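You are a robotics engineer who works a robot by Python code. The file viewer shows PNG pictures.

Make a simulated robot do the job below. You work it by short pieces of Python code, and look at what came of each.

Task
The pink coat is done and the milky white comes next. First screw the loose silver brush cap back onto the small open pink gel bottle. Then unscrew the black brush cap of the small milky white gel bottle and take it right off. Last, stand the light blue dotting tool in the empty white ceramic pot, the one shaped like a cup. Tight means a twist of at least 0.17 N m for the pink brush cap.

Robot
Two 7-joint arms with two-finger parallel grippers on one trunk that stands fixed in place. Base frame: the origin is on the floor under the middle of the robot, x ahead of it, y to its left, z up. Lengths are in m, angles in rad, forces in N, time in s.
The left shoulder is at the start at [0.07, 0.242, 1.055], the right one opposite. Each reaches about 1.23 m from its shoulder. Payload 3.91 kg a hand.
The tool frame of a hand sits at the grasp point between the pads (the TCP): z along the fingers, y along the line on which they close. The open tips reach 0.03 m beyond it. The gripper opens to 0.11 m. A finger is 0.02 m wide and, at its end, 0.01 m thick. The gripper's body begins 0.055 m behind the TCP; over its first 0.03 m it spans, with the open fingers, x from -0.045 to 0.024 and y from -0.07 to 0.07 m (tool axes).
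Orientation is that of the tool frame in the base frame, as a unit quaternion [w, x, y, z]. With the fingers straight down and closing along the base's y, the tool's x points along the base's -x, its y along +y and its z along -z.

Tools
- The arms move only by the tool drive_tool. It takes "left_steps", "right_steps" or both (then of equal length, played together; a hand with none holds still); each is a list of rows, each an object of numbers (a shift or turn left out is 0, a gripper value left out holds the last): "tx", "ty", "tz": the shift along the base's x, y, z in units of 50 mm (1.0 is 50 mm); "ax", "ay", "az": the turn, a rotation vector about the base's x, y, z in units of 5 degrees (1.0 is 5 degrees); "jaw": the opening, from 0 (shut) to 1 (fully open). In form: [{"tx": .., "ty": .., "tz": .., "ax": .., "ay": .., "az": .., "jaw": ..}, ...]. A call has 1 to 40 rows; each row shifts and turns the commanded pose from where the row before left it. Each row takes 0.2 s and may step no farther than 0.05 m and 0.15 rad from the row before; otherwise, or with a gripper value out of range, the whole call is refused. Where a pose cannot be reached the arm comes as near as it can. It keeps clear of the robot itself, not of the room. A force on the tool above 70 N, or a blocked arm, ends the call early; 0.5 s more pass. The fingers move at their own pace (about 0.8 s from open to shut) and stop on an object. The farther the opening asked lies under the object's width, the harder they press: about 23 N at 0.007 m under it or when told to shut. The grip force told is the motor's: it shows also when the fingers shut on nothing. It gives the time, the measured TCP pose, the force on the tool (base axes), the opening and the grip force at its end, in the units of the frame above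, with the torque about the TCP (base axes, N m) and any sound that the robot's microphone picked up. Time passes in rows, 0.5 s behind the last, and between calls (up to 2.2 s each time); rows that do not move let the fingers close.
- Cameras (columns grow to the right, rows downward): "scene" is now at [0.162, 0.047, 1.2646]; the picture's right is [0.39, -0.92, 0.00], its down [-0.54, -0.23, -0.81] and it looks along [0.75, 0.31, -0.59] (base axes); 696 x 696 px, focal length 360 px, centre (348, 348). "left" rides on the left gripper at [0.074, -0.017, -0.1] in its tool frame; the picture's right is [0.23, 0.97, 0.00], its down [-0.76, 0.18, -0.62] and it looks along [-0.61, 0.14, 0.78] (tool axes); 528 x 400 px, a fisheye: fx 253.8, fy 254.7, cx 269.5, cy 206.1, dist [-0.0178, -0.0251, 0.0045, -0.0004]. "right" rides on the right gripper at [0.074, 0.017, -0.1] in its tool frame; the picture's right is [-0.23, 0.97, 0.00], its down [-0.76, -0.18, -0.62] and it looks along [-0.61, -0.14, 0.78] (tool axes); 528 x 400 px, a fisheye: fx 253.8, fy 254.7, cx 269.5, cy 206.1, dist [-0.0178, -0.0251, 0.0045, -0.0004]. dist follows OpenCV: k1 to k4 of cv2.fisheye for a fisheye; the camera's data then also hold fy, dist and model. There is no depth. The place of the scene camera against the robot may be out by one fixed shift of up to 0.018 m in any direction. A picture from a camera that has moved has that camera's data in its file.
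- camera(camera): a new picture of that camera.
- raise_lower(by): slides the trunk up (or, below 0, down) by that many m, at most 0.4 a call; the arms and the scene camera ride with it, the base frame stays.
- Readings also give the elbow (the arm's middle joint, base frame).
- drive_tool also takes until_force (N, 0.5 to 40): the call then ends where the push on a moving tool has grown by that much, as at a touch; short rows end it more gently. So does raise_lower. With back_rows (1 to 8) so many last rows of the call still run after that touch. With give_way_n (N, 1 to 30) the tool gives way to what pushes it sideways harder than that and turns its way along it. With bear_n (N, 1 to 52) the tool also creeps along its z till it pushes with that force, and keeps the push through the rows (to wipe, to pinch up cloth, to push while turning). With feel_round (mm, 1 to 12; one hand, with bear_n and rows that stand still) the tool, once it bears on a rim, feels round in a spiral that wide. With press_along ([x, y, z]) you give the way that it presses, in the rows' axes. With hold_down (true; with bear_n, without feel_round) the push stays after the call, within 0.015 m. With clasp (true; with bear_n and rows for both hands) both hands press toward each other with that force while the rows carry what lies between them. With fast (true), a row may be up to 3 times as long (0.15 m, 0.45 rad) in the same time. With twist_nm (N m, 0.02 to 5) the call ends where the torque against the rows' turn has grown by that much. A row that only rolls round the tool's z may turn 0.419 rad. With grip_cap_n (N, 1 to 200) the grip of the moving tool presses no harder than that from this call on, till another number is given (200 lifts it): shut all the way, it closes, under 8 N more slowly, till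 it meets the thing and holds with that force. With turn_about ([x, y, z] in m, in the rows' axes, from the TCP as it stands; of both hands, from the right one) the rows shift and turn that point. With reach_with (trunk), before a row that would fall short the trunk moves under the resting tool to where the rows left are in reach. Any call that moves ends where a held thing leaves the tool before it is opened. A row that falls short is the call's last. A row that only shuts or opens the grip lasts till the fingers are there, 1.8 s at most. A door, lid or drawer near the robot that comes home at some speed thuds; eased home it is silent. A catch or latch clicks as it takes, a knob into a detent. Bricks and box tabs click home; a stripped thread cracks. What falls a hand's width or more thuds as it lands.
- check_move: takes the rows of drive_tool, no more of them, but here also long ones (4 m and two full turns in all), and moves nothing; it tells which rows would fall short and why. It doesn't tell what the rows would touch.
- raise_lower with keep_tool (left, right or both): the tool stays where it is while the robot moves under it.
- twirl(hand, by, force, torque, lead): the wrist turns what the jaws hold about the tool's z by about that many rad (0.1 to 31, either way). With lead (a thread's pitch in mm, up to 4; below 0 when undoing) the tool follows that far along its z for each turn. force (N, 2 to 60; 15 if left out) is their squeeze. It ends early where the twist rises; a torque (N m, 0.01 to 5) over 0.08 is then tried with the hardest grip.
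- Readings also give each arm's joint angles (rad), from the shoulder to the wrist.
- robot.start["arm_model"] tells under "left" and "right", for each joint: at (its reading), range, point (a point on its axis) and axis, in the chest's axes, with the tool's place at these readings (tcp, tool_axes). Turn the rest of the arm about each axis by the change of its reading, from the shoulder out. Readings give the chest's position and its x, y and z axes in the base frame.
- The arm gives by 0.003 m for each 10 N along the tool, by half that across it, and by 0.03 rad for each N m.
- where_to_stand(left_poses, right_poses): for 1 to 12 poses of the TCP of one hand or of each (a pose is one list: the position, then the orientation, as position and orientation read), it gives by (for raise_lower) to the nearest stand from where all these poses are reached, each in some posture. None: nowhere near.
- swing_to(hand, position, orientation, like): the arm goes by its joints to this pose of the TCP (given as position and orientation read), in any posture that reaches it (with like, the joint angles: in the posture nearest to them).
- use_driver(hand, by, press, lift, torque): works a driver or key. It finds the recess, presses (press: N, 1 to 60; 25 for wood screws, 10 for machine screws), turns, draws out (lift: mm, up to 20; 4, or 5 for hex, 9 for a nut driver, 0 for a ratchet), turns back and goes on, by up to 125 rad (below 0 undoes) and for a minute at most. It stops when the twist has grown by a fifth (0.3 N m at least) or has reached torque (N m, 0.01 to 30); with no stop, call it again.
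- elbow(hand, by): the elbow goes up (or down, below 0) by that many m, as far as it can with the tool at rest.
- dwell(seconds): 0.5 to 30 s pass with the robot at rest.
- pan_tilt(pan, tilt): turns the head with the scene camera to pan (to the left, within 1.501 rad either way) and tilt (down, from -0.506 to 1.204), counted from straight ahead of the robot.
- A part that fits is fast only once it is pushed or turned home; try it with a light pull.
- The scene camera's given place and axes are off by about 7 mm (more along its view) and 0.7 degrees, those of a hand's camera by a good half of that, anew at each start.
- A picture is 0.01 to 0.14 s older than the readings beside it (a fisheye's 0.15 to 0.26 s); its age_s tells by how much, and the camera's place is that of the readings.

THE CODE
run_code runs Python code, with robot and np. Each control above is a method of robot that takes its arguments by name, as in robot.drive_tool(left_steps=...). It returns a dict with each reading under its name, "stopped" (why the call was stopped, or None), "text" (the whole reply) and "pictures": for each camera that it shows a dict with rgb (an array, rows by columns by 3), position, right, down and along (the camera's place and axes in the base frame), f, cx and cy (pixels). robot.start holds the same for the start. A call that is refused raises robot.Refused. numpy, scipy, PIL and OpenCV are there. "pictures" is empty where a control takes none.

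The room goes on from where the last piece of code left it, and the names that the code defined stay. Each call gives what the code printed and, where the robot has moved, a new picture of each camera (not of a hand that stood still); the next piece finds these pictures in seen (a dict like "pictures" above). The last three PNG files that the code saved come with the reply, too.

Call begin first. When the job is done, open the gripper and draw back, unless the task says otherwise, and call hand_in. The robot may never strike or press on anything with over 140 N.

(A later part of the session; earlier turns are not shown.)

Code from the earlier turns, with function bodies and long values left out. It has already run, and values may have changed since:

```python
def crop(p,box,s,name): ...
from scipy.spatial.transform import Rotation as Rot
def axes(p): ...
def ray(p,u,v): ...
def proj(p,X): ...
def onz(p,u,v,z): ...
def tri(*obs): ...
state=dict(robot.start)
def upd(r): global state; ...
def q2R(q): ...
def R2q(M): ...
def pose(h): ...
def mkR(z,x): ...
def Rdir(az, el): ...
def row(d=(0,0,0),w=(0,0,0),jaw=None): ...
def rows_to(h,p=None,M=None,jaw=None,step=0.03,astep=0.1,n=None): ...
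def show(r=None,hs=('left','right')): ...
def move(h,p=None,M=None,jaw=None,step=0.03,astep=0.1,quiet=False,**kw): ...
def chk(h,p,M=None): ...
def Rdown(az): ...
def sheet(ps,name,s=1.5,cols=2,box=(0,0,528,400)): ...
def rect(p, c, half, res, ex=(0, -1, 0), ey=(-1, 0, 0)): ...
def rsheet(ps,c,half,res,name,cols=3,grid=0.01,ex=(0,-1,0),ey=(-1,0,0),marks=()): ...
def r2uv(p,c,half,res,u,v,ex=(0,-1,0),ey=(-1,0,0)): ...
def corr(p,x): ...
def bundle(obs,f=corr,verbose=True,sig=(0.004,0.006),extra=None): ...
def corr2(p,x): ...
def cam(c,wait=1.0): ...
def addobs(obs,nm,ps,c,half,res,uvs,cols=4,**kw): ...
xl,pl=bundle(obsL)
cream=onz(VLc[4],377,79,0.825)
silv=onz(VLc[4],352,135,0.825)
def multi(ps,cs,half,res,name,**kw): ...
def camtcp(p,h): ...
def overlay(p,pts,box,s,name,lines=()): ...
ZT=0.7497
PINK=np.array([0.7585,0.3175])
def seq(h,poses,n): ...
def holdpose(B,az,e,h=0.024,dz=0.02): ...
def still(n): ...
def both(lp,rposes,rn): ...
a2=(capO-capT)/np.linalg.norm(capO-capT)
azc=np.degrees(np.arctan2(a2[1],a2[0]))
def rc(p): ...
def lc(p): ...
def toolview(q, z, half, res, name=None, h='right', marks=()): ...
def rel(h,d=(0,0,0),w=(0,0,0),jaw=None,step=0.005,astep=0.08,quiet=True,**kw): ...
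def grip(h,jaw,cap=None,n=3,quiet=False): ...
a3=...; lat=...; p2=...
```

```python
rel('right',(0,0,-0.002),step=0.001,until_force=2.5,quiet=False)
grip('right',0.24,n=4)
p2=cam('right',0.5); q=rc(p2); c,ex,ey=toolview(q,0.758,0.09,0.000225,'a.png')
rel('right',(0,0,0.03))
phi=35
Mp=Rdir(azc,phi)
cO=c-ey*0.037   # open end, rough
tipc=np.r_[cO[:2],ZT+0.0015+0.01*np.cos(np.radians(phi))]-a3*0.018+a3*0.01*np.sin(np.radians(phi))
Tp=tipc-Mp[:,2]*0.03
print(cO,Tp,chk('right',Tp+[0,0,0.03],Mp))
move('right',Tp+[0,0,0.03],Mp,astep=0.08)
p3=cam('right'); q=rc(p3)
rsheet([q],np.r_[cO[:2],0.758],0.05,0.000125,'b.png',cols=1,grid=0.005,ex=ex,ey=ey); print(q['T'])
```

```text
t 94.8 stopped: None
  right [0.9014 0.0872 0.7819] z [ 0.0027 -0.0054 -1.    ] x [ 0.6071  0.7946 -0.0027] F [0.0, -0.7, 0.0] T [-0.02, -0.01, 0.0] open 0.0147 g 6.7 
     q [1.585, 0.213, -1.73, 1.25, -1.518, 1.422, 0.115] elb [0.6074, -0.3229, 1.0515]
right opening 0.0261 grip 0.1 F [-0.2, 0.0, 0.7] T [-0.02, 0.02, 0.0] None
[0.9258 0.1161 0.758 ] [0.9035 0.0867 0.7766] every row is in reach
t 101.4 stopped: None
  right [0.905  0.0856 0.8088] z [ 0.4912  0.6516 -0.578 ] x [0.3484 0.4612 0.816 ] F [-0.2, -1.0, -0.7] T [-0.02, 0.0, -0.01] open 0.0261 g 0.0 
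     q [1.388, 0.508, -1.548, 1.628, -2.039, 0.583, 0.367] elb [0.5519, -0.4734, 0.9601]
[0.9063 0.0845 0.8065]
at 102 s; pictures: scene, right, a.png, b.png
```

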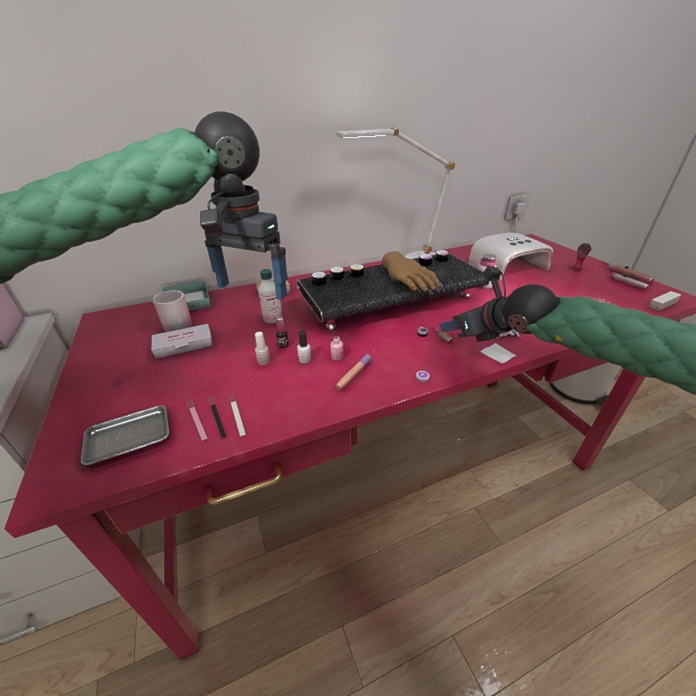

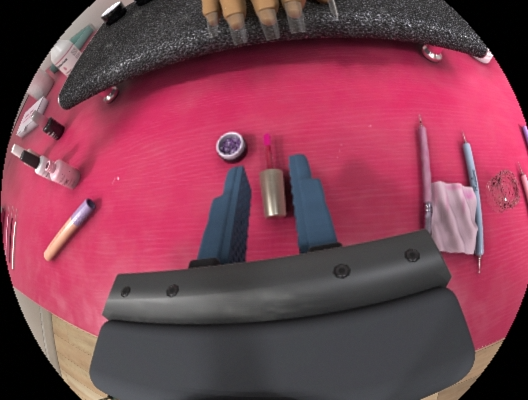

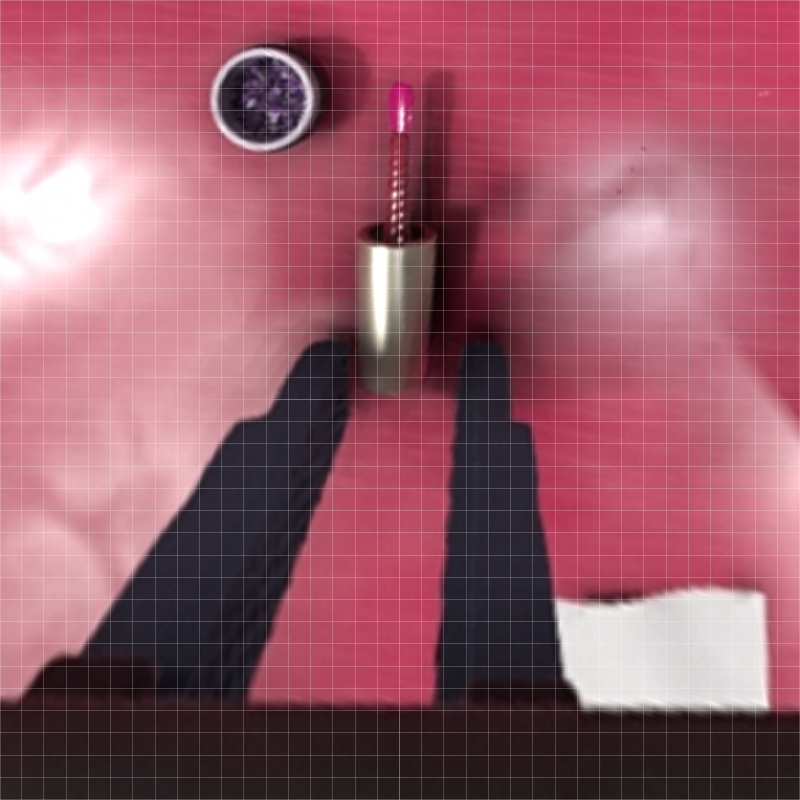

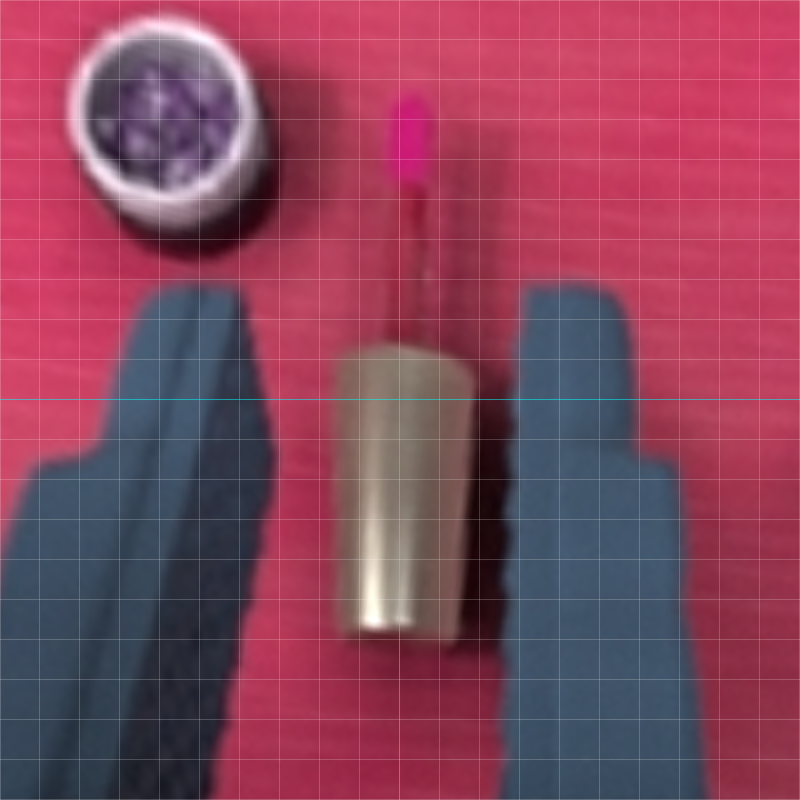

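```python
rel('right',-lat*0.003+a3*0.002+np.array([0,0,-0.015]))
rel('right',(0,0,-0.014),step=0.002,until_force=3,quiet=False)
p3=cam('right'); q=rc(p3)
rsheet([q],np.r_[cO[:2],0.758],0.05,0.000125,'b.png',cols=1,grid=0.005,ex=ex,ey=ey); print(q['T'],Tp)
```

```text
t 105.3 stopped: None
  right [0.9031 0.0893 0.7792] z [ 0.4932  0.6515 -0.5764] x [0.3483 0.4592 0.8172] F [0.2, -0.1, -0.4] T [-0.02, -0.01, -0.02] open 0.0261 g 0.0 
     q [1.356, 0.499, -1.557, 1.613, -2.075, 0.559, 0.375] elb [0.5504, -0.472, 0.943]
[0.9045 0.0872 0.7792] [0.9035 0.0867 0.7766]
at 106 s; pictures: scene, right, b.png
```

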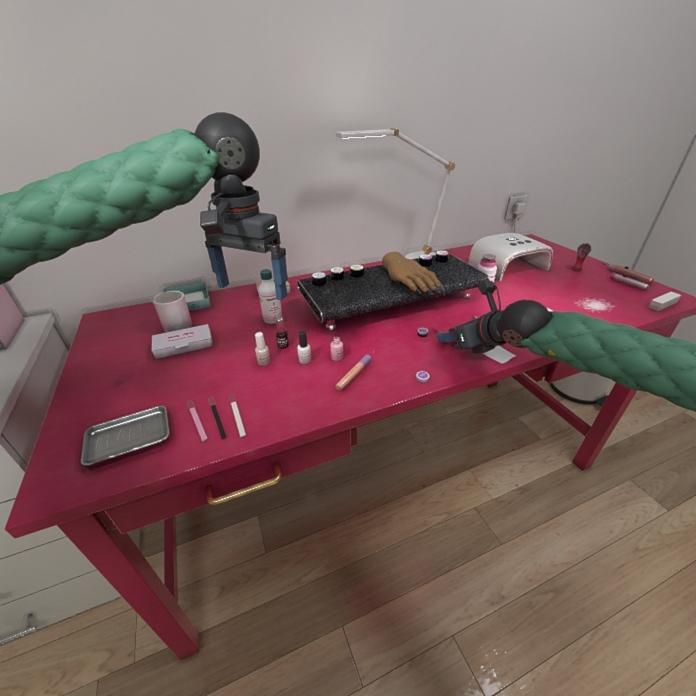

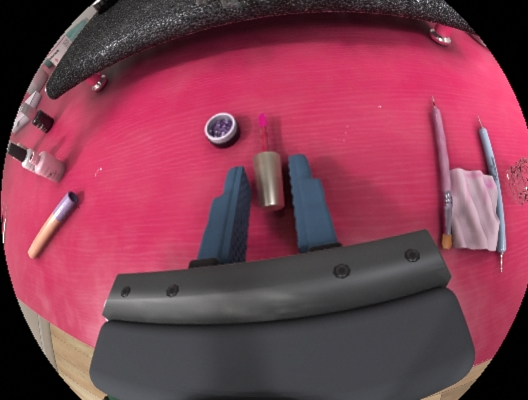

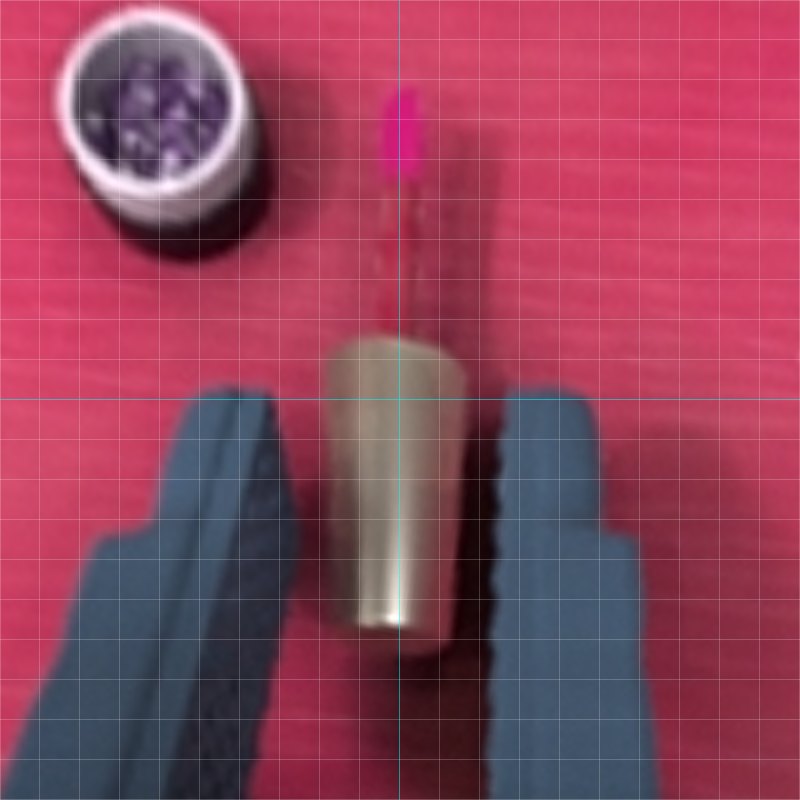

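```python
rel('right',(-0.0005,0.0004,-0.0023),step=0.001,until_force=2.5,quiet=False)
grip('right',0.0,cap=16,n=5)
pg=cam('right',0.5); qg=rc(pg)
rel('right',(0,0,0.03),step=0.005)
pg2=cam('right'); qg2=rc(pg2)
sheet([pg,pg2],'a.png',s=5,box=(200,90,350,240)); show(None,('right',))
```

```text
t 107.2 stopped: None
  right [0.9015 0.0897 0.7755] z [ 0.4931  0.6493 -0.579 ] x [0.3502 0.4611 0.8153] F [-0.6, 0.5, 0.0] T [0.01, 0.02, 0.01] open 0.0261 g 0.0 
     q [1.351, 0.499, -1.557, 1.614, -2.084, 0.56, 0.382] elb [0.5475, -0.4706, 0.9438]
right opening 0.0161 grip 13.8 F [0.3, 0.1, 0.8] T [0.01, 0.03, 0.01] None
t 112.1 stopped: None
  right [0.9021 0.0897 0.806 ] z [ 0.4882  0.6562 -0.5754] x [0.3482 0.4581 0.8179] F [1.3, -0.1, 0.0] T [0.04, -0.03, 0.03] open 0.0003 g 14.1 
     q [1.382, 0.504, -1.548, 1.627, -2.044, 0.576, 0.37] elb [0.5549, -0.4711, 0.9573]
at 112 s; pictures: scene, right, a.png
```

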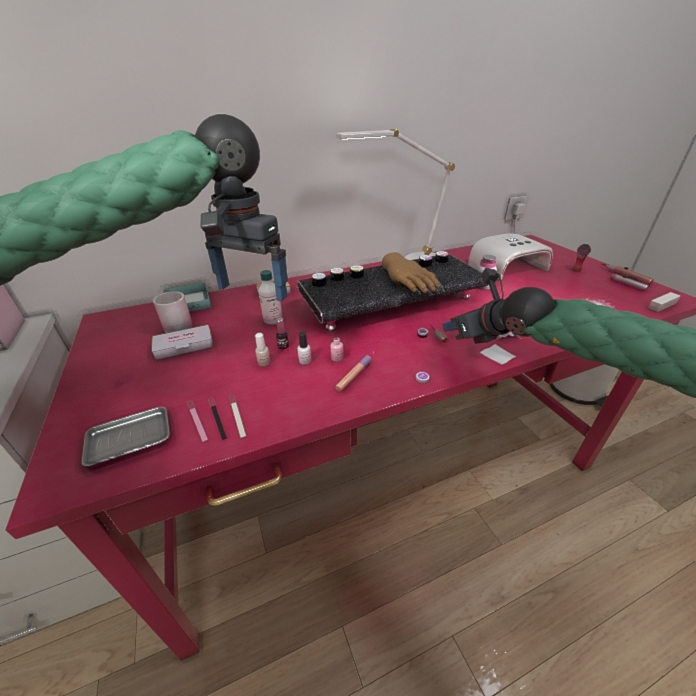

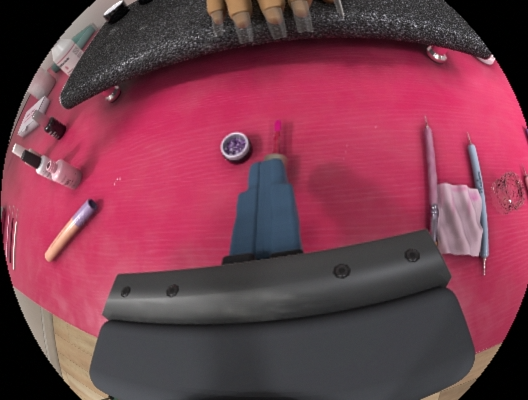

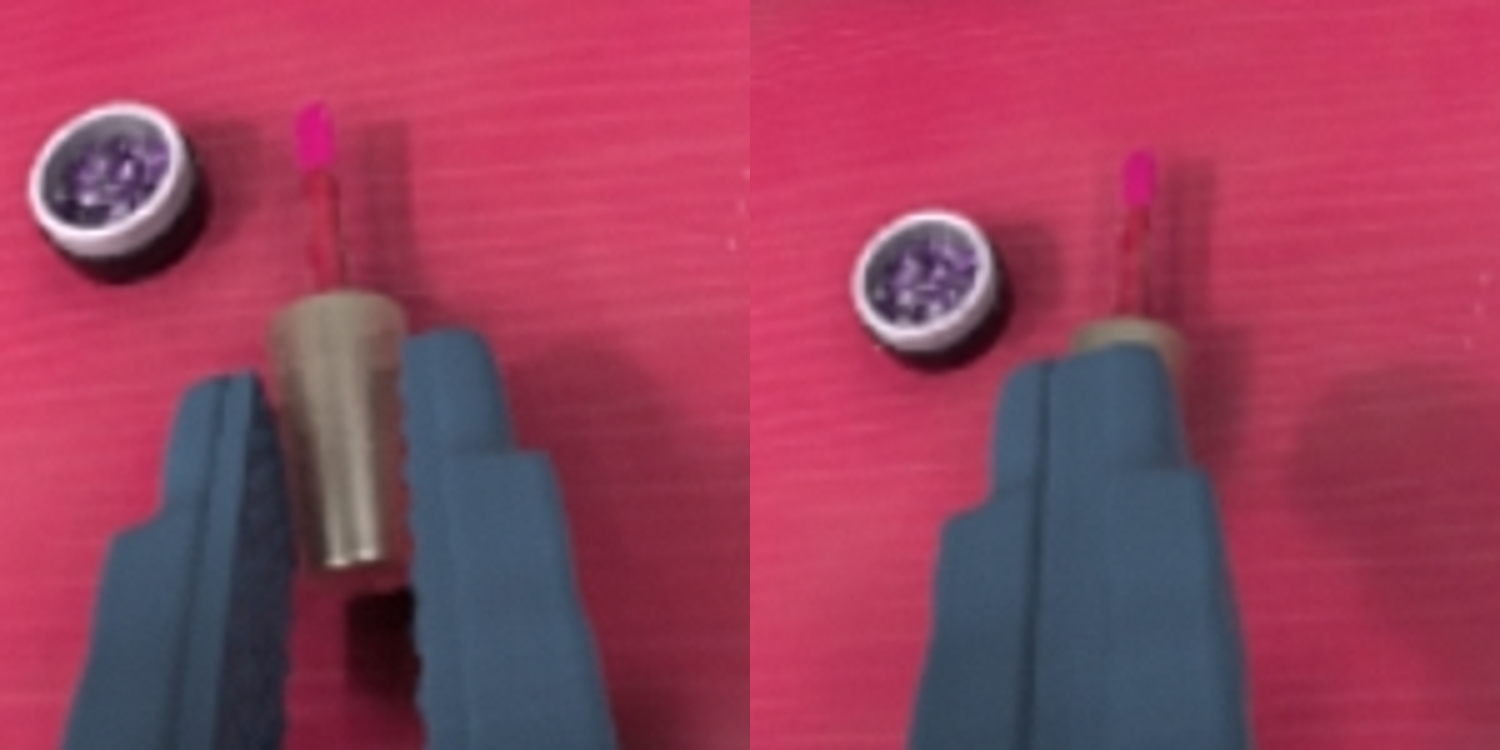

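```python
grip('right',0.26,n=3)
phi=55
Mp=Rdir(azc,phi)
tip=pose('right')[0]+pose('right')[1][:,2]*0.03
move('right',tip-Mp[:,2]*0.03,Mp,astep=0.08)
p3=cam('right'); q=rc(p3)
rsheet([q],np.r_[cO[:2],0.758],0.05,0.000125,'b.png',cols=1,grid=0.005,ex=ex,ey=ey); print(q['T'])
```

```text
right opening 0.0292 grip 0.0 F [-0.8, 0.1, 0.4] T [0.01, -0.04, -0.02] None
t 115.2 stopped: None
  right [0.9054 0.0963 0.815 ] z [ 0.3497  0.4612 -0.8155] x [0.4923 0.6502 0.5787] F [0.0, 0.4, 0.2] T [0.0, 0.02, 0.02] open 0.0292 g 0.0 
     q [1.504, 0.414, -1.613, 1.529, -1.78, 0.892, 0.251] elb [0.5822, -0.4238, 1.0161]
[0.9086 0.0956 0.8138]
at 116 s; pictures: scene, right, b.png
```

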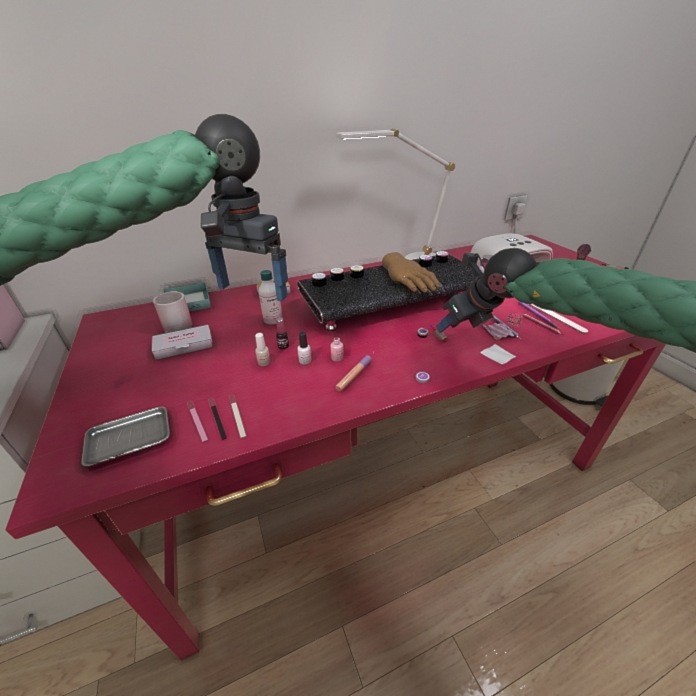

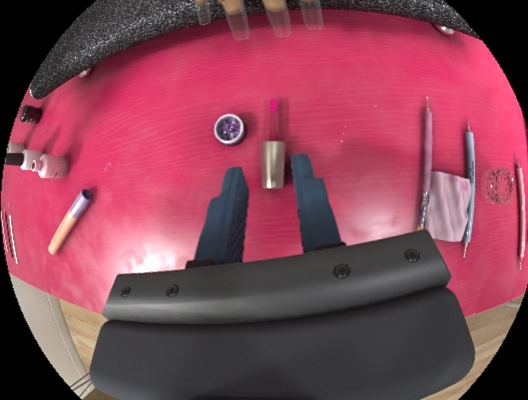

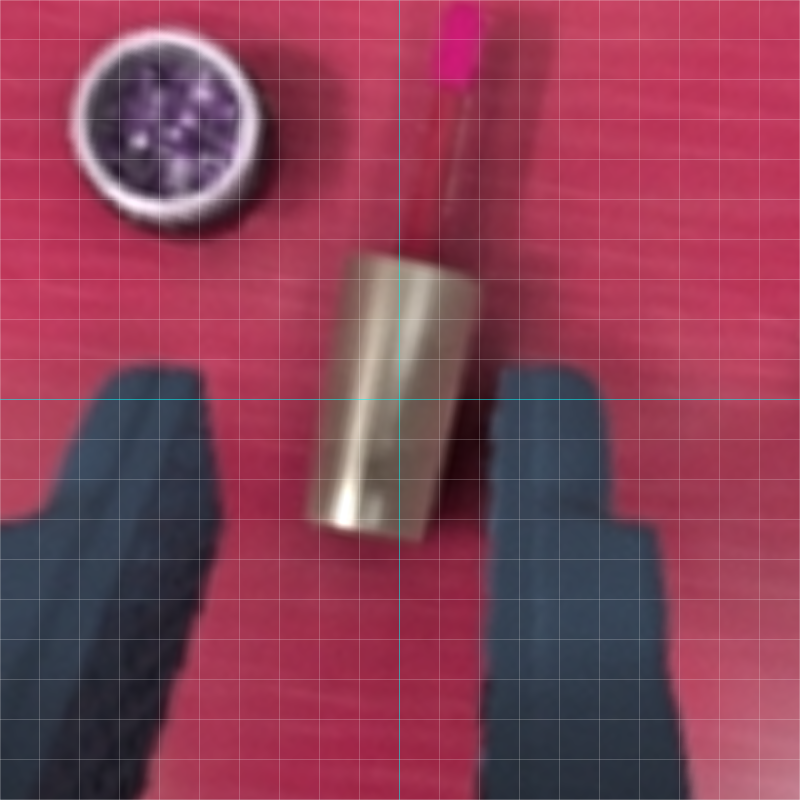

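```python
c0=np.r_[cO[:2],0.758]
cO=c0+ex*0.0017-ey*0.0164; cT=c0-ex*0.004+ey*0.0163
a3=(cO-cT)/np.linalg.norm(cO-cT); azc=np.degrees(np.arctan2(a3[1],a3[0])); lat=np.array([a3[1],-a3[0],0]); print(cO,azc)
Mp=Rdir(azc,phi); s0=-0.012
tipc=np.r_[cO[:2],ZT+0.0005+0.01*np.cos(np.radians(phi))]+a3*s0+a3*0.01*np.sin(np.radians(phi))
Tp=tipc-Mp[:,2]*0.03
def relto(h,q,T,M=None,**kw):
    w=(0,0,0) if M is None else Rot.from_matrix(M@q['M'].T).as_rotvec()
    return rel(h,np.array(T)-q['T'],w,**kw)
relto('right',q,Tp+[0,0,0.018],Mp)
q=rc(cam('right')); ex,ey=lat,-a3
rsheet([q],cO,0.05,0.000125,'a.png',cols=1,grid=0.005,ex=ex,ey=ey); print(q['T'],Tp)
relto('right',q,Tp+[0,0,0.002],Mp,step=0.002,until_force=3)
q=rc(cam('right'))
rsheet([q],cO,0.05,0.000125,'b.png',cols=1,grid=0.005,ex=ex,ey=ey); print(q['T'],Tp)
```

```text
[0.9371 0.128  0.758 ] 42.57641081069014
[0.9203 0.1141 0.7995] [0.9217 0.1138 0.7805]
[0.9217 0.1141 0.7808] [0.9217 0.1138 0.7805]
at 122 s; pictures: scene, right, a.png, b.png
```

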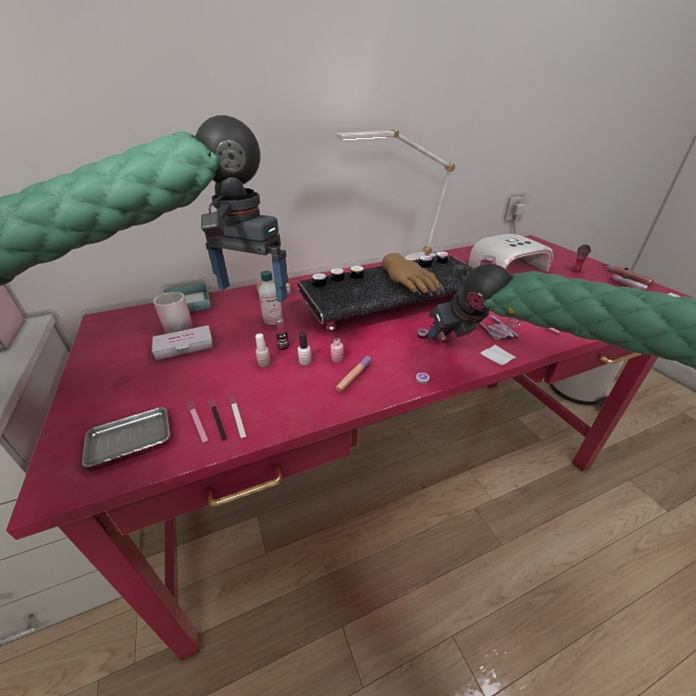

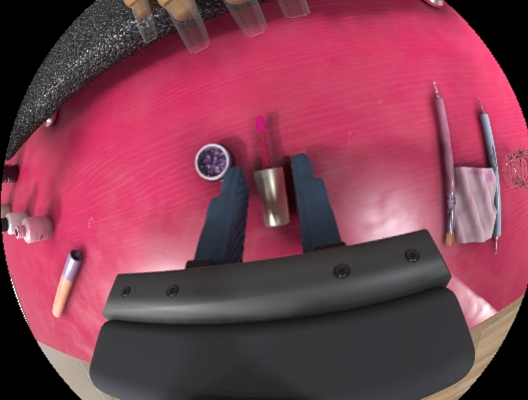

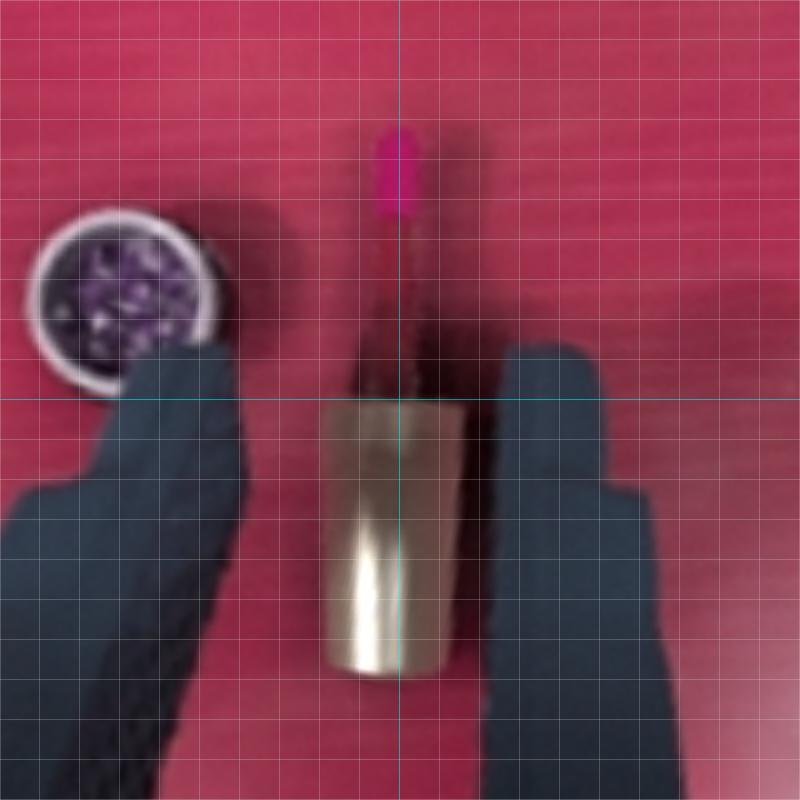

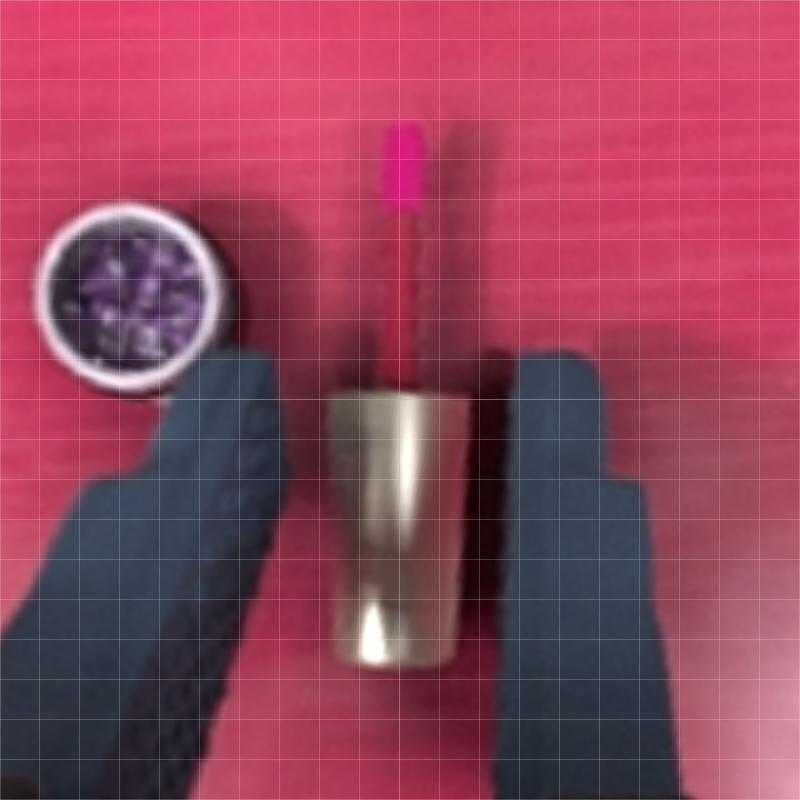

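```python
grip('right',0.0,cap=7.5,n=4)
G=[]
for k in range(2):
    G.append(cam('right',0.5)); print(state['time'],state['right_opening'],state['right_grasp_force'])
rel('right',(0,0,0.004),step=0.002)
G.append(cam('right',0.5)); print(state['time'],state['right_opening'],state['right_grasp_force'])
rel('right',np.array([0,0,0.016])-a3*0.005,step=0.004)
G.append(cam('right',1.0)); print(state['time'],state['right_opening'],state['right_grasp_force'])
sheet(G,'a.png',s=4,cols=4,box=(220,100,320,240))
```

```text
right opening 0.017 grip 5.7 F [-0.2, -0.4, 0.7] T [-0.04, -0.04, 0.0] None
124.5 0.017 5.4
125.0 0.017 5.6
126.2 0.017 6.2
128.7 0.017 5.9
at 129 s; pictures: scene, right, a.png
```

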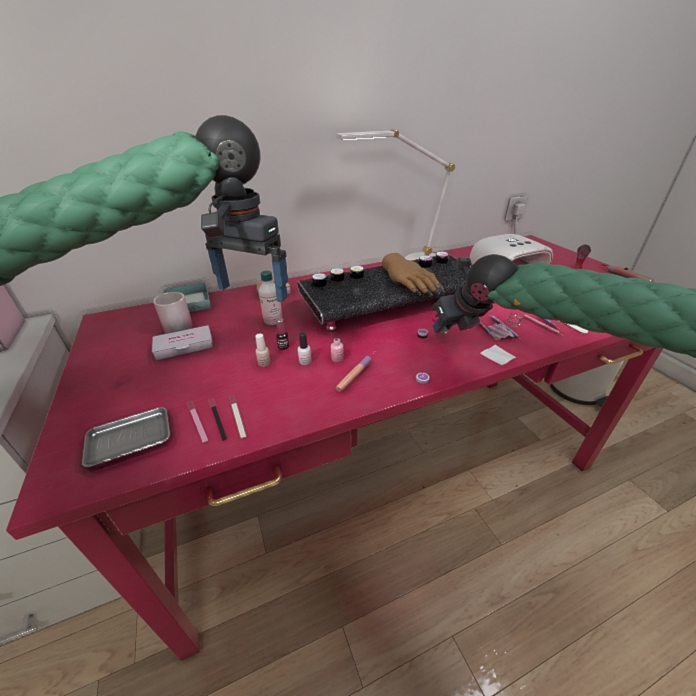

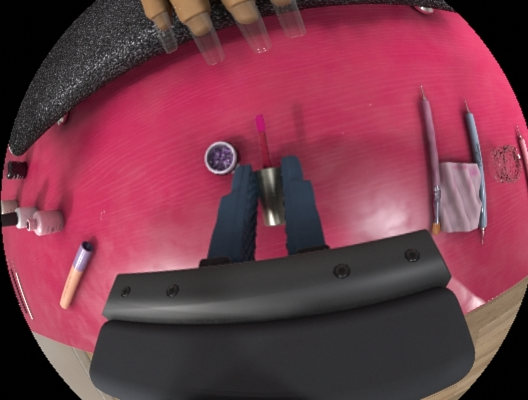

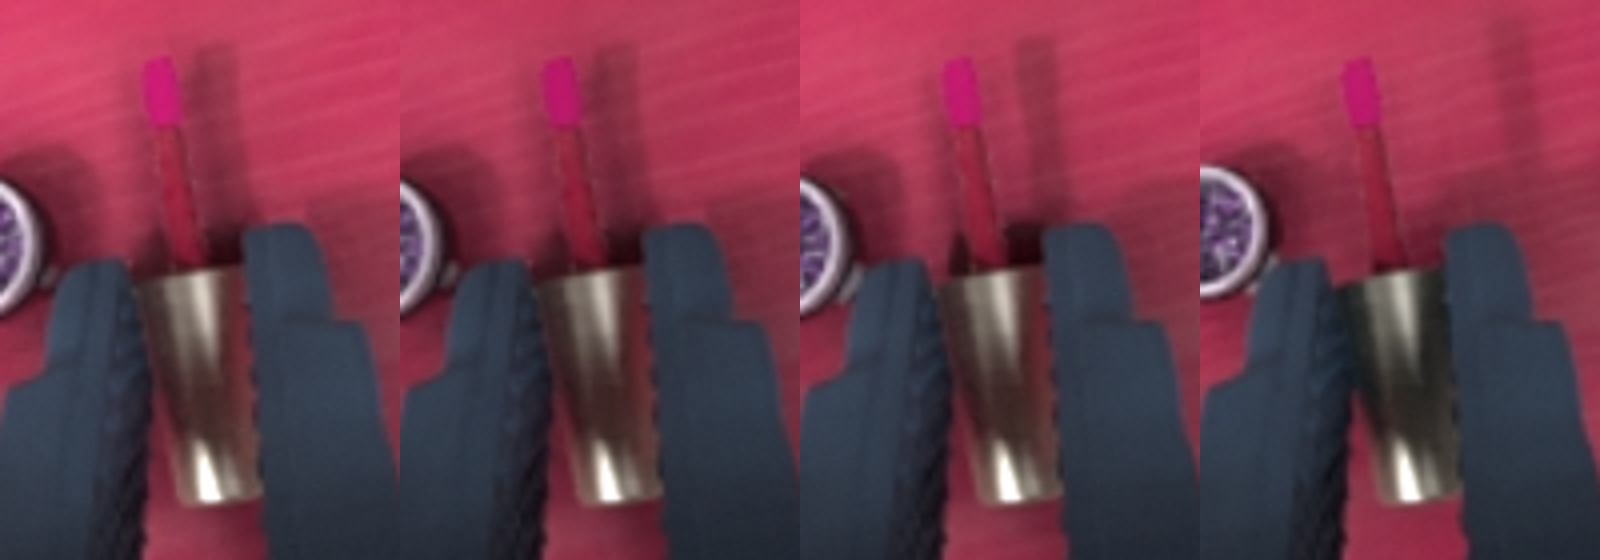

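```python
capM_tool=pose('right')[1].T@a3   # cap axis in tool frame
print(capM_tool)
Th,Mh=holdpose(PINK,10,25,h=0.024,dz=0.019)
pre=Th-Mh[:,2]*0.07+[0,0,0.01]
for mid in (Rdown(90),Rdown(270)):
    print(robot.check_move(left_steps=seq('left',[([0.62,0.36,0.98],mid),([0.62,0.32,0.98],Rdown(10)),([0.64,0.30,0.93],Mh),(pre,Mh),(Th,Mh)],[8,8,8,4,4]))['text'])
show()
```

```text
[ 0.8171 -0.0005  0.5765]
every row is in reach
left hand would fall short: row 12, 13, 14, 15, 16, 17, 18, 19, 20, 21, 22, 23, 24, 25, 26, 27, 28, 29, 30, 31, 32 (row 12: joint 3, 7 at its end (1 is at the shoulder); short by 0.007 m and 0.244 rad; another posture of the arm reaches the last pose; with reach_with the robot looks for a place from which the rows are in reach)
t 128.7 stopped: None
  left [0.6411 0.4206 0.9799] z [-0.002   0.01   -0.9999] x [-1.     0.004  0.002] F [-0.7, -0.5, 0.2] T [-0.02, 0.01, -0.05] open 0.1102 g 0.1 
     q [1.429, 1.239, -1.147, 2.061, 1.653, -1.852, 0.819] elb [0.2783, 0.7382, 1.0381]
  right [0.9155 0.1113 0.802 ] z [ 0.4255  0.3889 -0.8171] x [0.6014 0.5532 0.5765] F [-0.3, 0.9, -0.2] T [0.02, 0.01, -0.01] open 0.017 g 5.9 
     q [1.506, 0.37, -1.642, 1.508, -1.923, 0.909, 0.515] elb [0.5865, -0.4028, 1.016]
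at 129 s; pictures: scene
```

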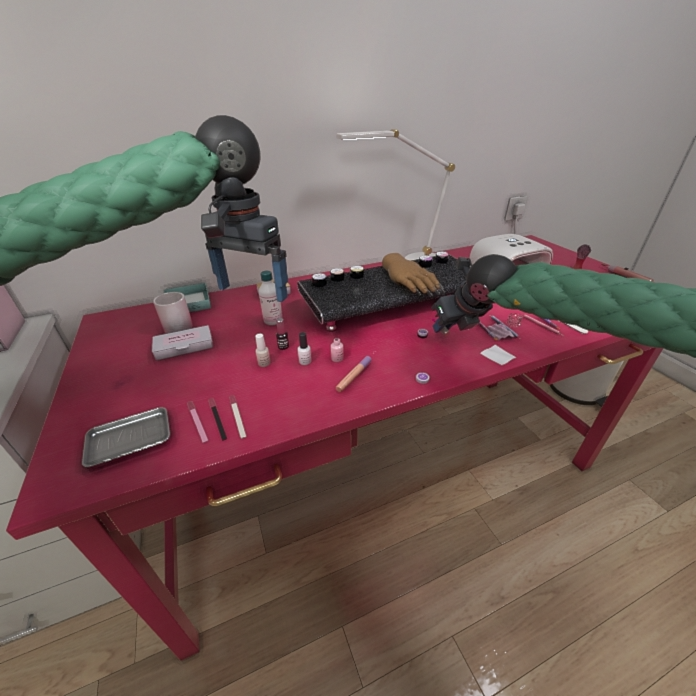

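```python
move('left',[0.62,0.36,0.98],Rdown(90),astep=0.13,quiet=True)
move('left',[0.62,0.32,0.98],Rdown(10),astep=0.13,jaw=0.42,quiet=True)
move('left',[0.66,0.30,0.92],Mh,quiet=True)
VL2=[cam('left')]
move('left',pre+[0,0,0.02],Mh,step=0.02)
VL2.append(cam('left'))
sheet(VL2,'a.png',s=1.5)
def side(q,B,z,half,res,name,marks=()):
    # view on the upright plane through B facing the camera
    n=np.r_[np.array(B)[:2]-q['position'][:2],0]; n/=np.linalg.norm(n); ex=np.cross(n,[0,0,1.])
    rsheet([q],np.r_[np.array(B)[:2],z],half,res,name,cols=1,grid=0.005,ex=ex,ey=(0,0,-1),marks=marks); return ex
side(lc(VL2[1]),PINK,0.78,0.04,0.0001,'b.png')
```

```text
t 140.0 stopped: None
  left [0.6811 0.304  0.8419] z [ 0.8946  0.1556 -0.4189] x [0.4124 0.0731 0.908 ] F [0.7, -0.2, 0.4] T [0.0, 0.02, 0.02] open 0.0464 g 0.0 
     q [1.105, 1.168, -1.365, 2.395, 0.14, -1.391, -1.628] elb [0.2962, 0.7267, 0.9477]
at 141 s; pictures: scene, left, a.png, b.png
```

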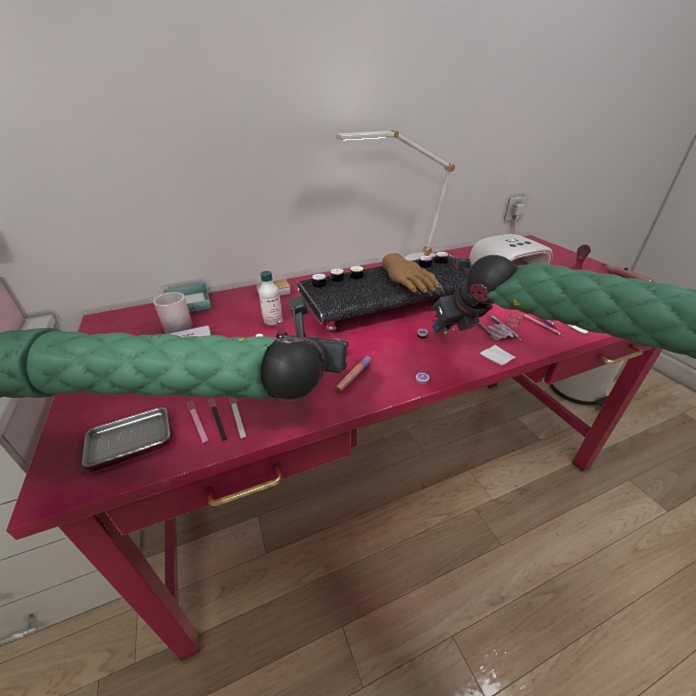

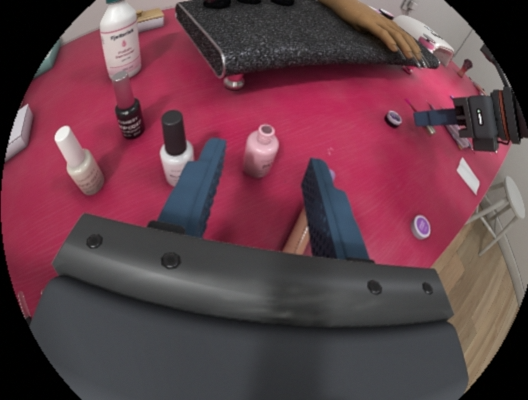

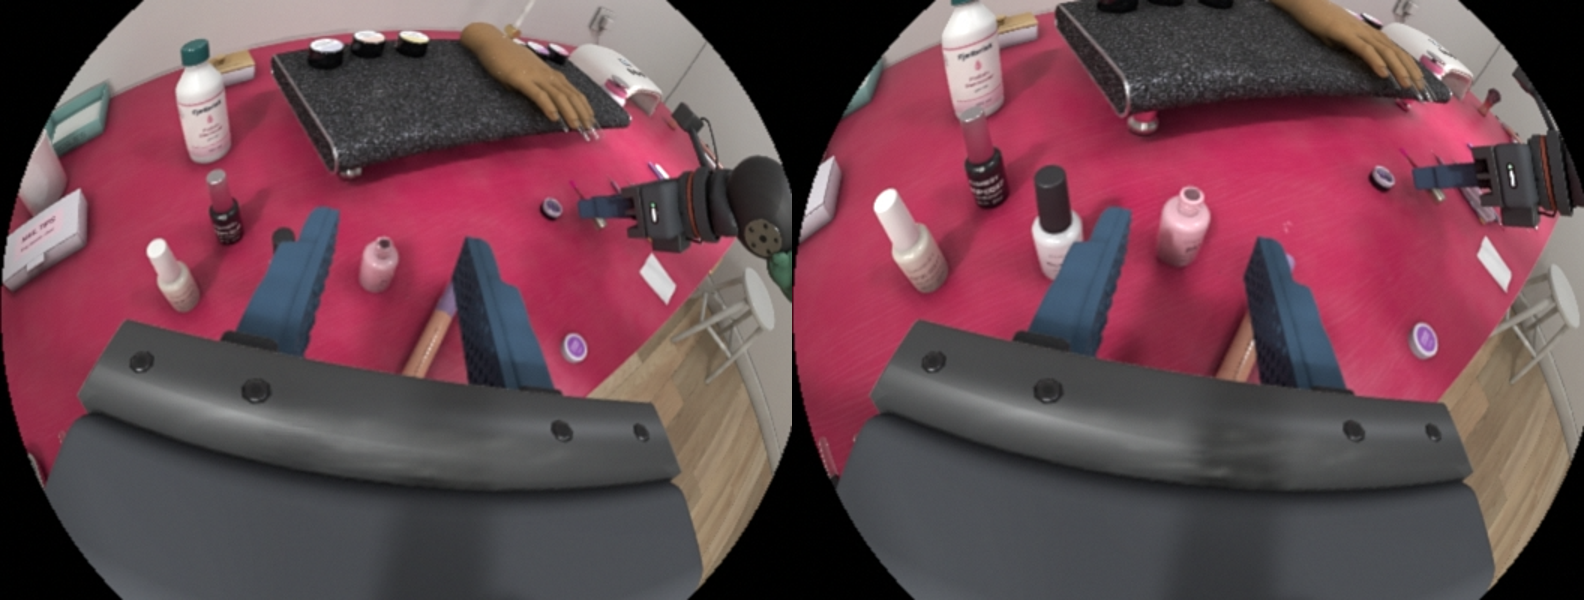

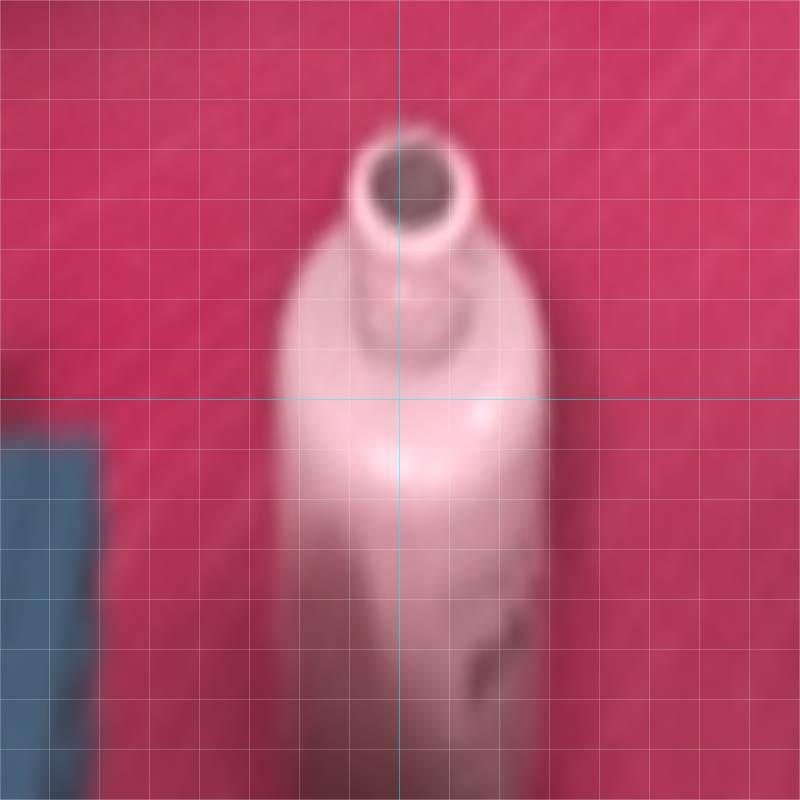

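```python
grip('left',0.0,n=2)
plc=cam('left',0.5)
grip('left',0.42,n=2)
q=lc(plc)
overlay(q,[q['T']+q['M']@np.array([x,y,0.03]) for x in(0,0.01) for y in (-0.01,0,0.01)],(210,110,330,230),6,'a.png')
multi([lc(p) for p in VL2],[pl['hole'],pl['blk'],cream,silv],0.015,0.0001,'b.png')
```

```text
left opening 0.0 grip 16.9 F [0.3, -0.1, 0.4] T [0.04, 0.0, 0.01] None
left opening 0.046 grip 0.0 F [0.0, -0.1, 0.3] T [0.0, -0.04, -0.04] None
at 143 s; pictures: scene, a.png, b.png
```

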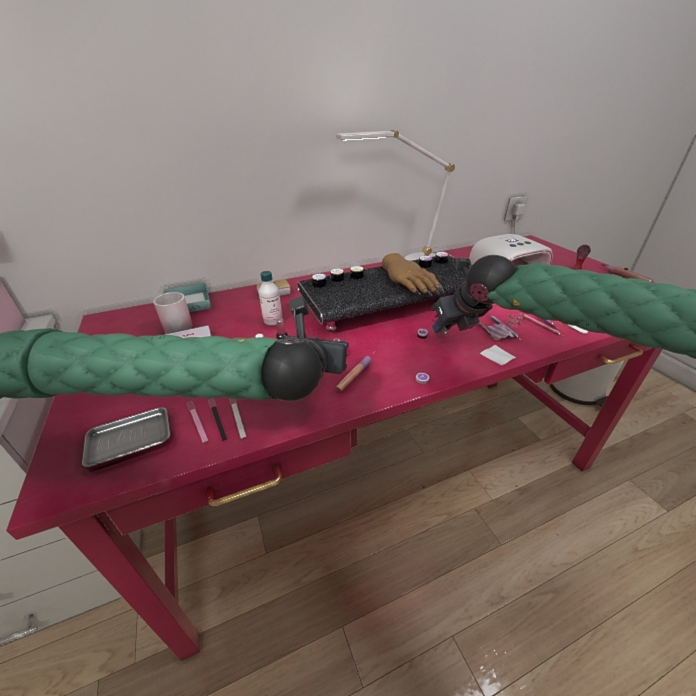

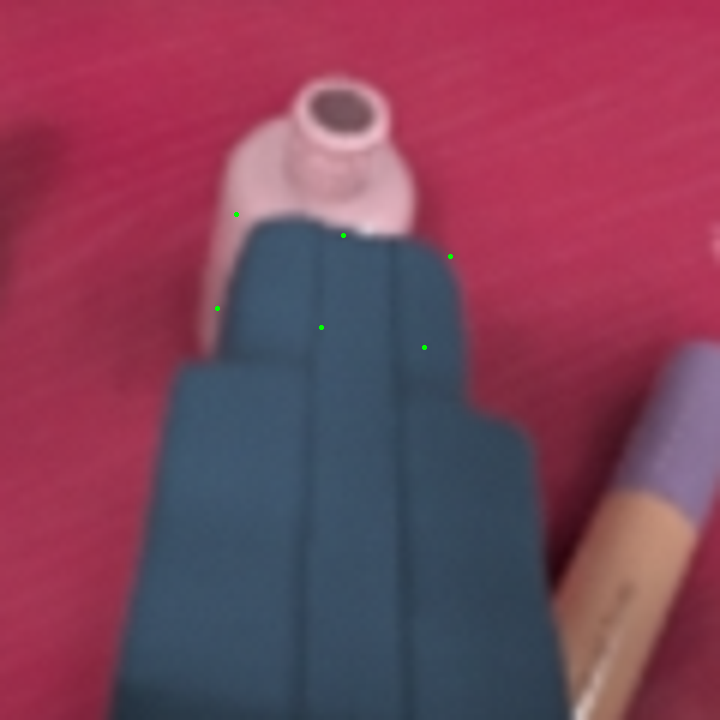

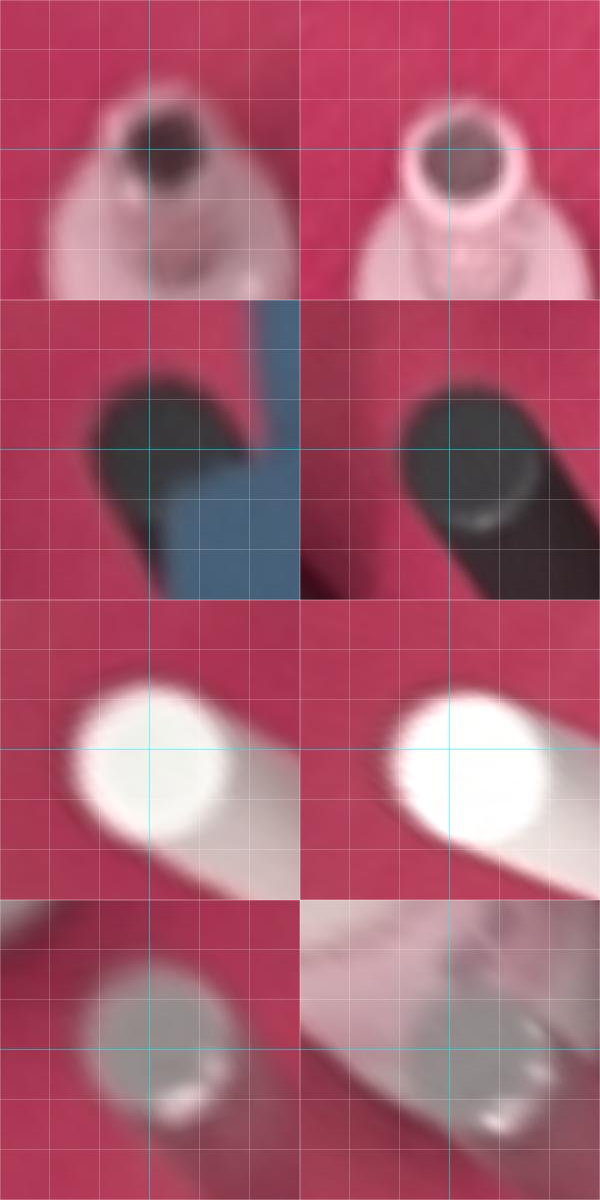

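```python
relto('left',q,Th-Mh[:,2]*0.03+[0,0,0.003],Mh,step=0.008,until_force=4)
q=lc(cam('left',0.6)); print(q['T'],q['tcp'],Th-Mh[:,2]*0.03+[0,0,0.003])
relto('left',q,Th,Mh,step=0.004,until_force=3)
q=lc(cam('left',0.6)); print(q['T'],q['tcp'],Th)
ang=np.linspace(0,2*np.pi,40)
def circ(B,z,r): return [np.array([B[0]+r*np.cos(t),B[1]+r*np.sin(t),z]) for t in ang]
overlay(q,[q['T']+q['M']@np.array([0.01,y,0.03]) for y in (-0.023,0.023)],(180,80,360,240),5,'a.png',lines=[circ(PINK,0.8015,0.006),circ(PINK,0.784,0.0135)])
show(None,('left',))
```

```text
[0.7153 0.3086 0.7984] [0.7161 0.3091 0.7989] [0.7148 0.3098 0.7974]
[0.7427 0.3155 0.781 ] [0.7433 0.315  0.7822] [0.7415 0.3145 0.7817]
t 149.3 stopped: None
  left [0.7433 0.315  0.7822] z [ 0.892   0.1671 -0.42  ] x [0.4136 0.0729 0.9075] F [0.2, 0.2, 0.1] T [-0.01, -0.01, -0.02] open 0.046 g 0.1 
     q [1.052, 1.105, -1.384, 2.222, 0.068, -1.283, -1.614] elb [0.312, 0.7068, 0.9235]
at 149 s; pictures: scene, left, a.png
```

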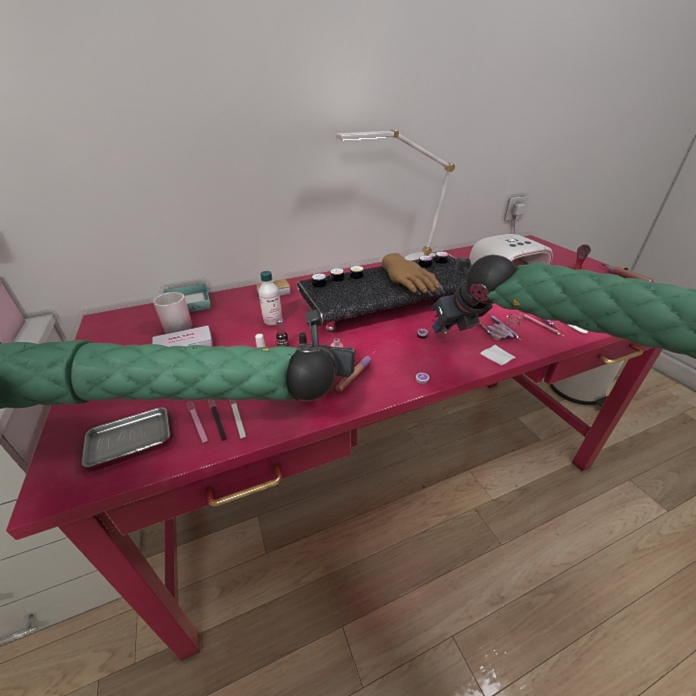

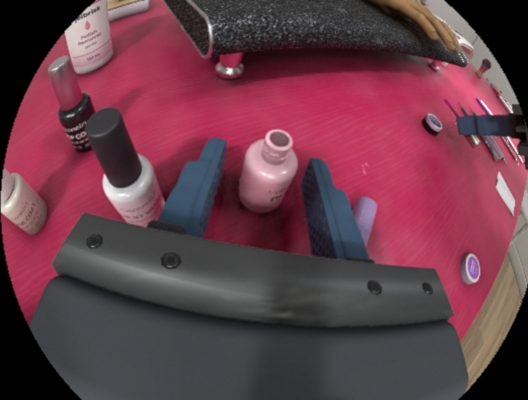

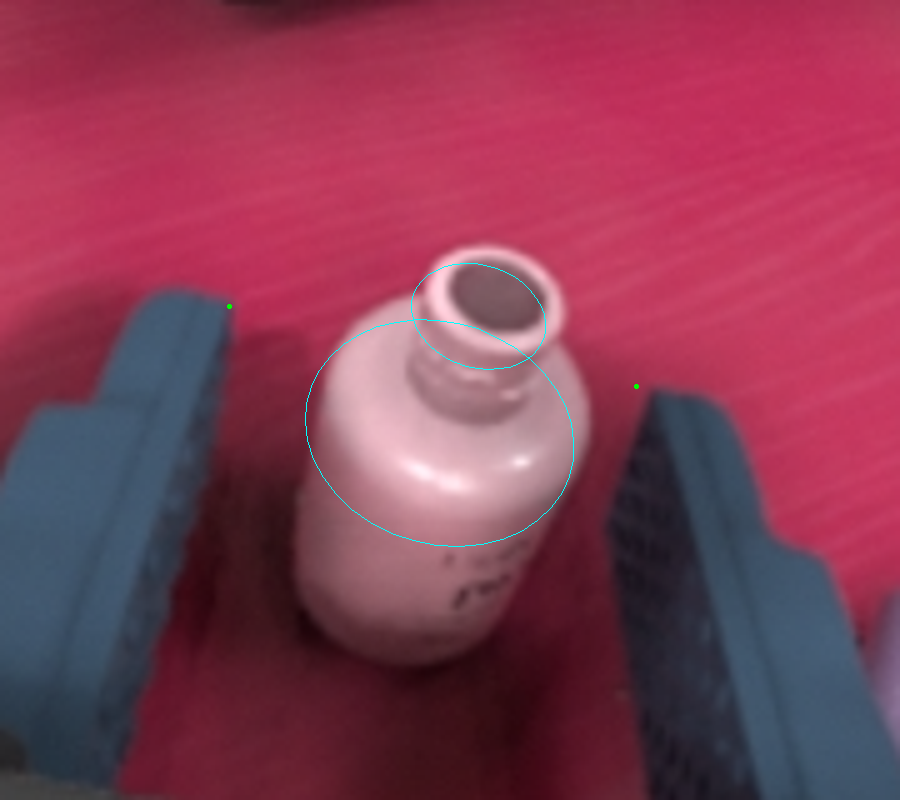

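```python
rel('left',(0.0015,-0.0003,0))
grip('left',0.0,cap=7,n=5)
A=[cam('left',0.5)]
grip('left',0.0,cap=200,n=5)
A.append(cam('left',0.5)); A.append(cam('left',2.0)); show(None,('left',))
sheet(A,'a.png',s=4,cols=3,box=(205,110,335,240))
```

```text
left opening 0.0266 grip 6.6 F [-0.6, -2.1, 2.6] T [-0.01, 0.02, 0.0] None
left opening 0.0263 grip 22.1 F [-0.6, -0.2, 0.0] T [0.02, 0.0, 0.0] None
t 156.9 stopped: None
  left [0.7437 0.3153 0.7824] z [ 0.8895  0.1629 -0.427 ] x [0.4197 0.0784 0.9043] F [0.0, 0.5, -0.5] T [-0.01, 0.02, -0.02] open 0.0263 g 22.0 
     q [1.054, 1.105, -1.381, 2.218, 0.079, -1.278, -1.614] elb [0.3163, 0.7066, 0.9221]
at 157 s; pictures: scene, left, a.png
```

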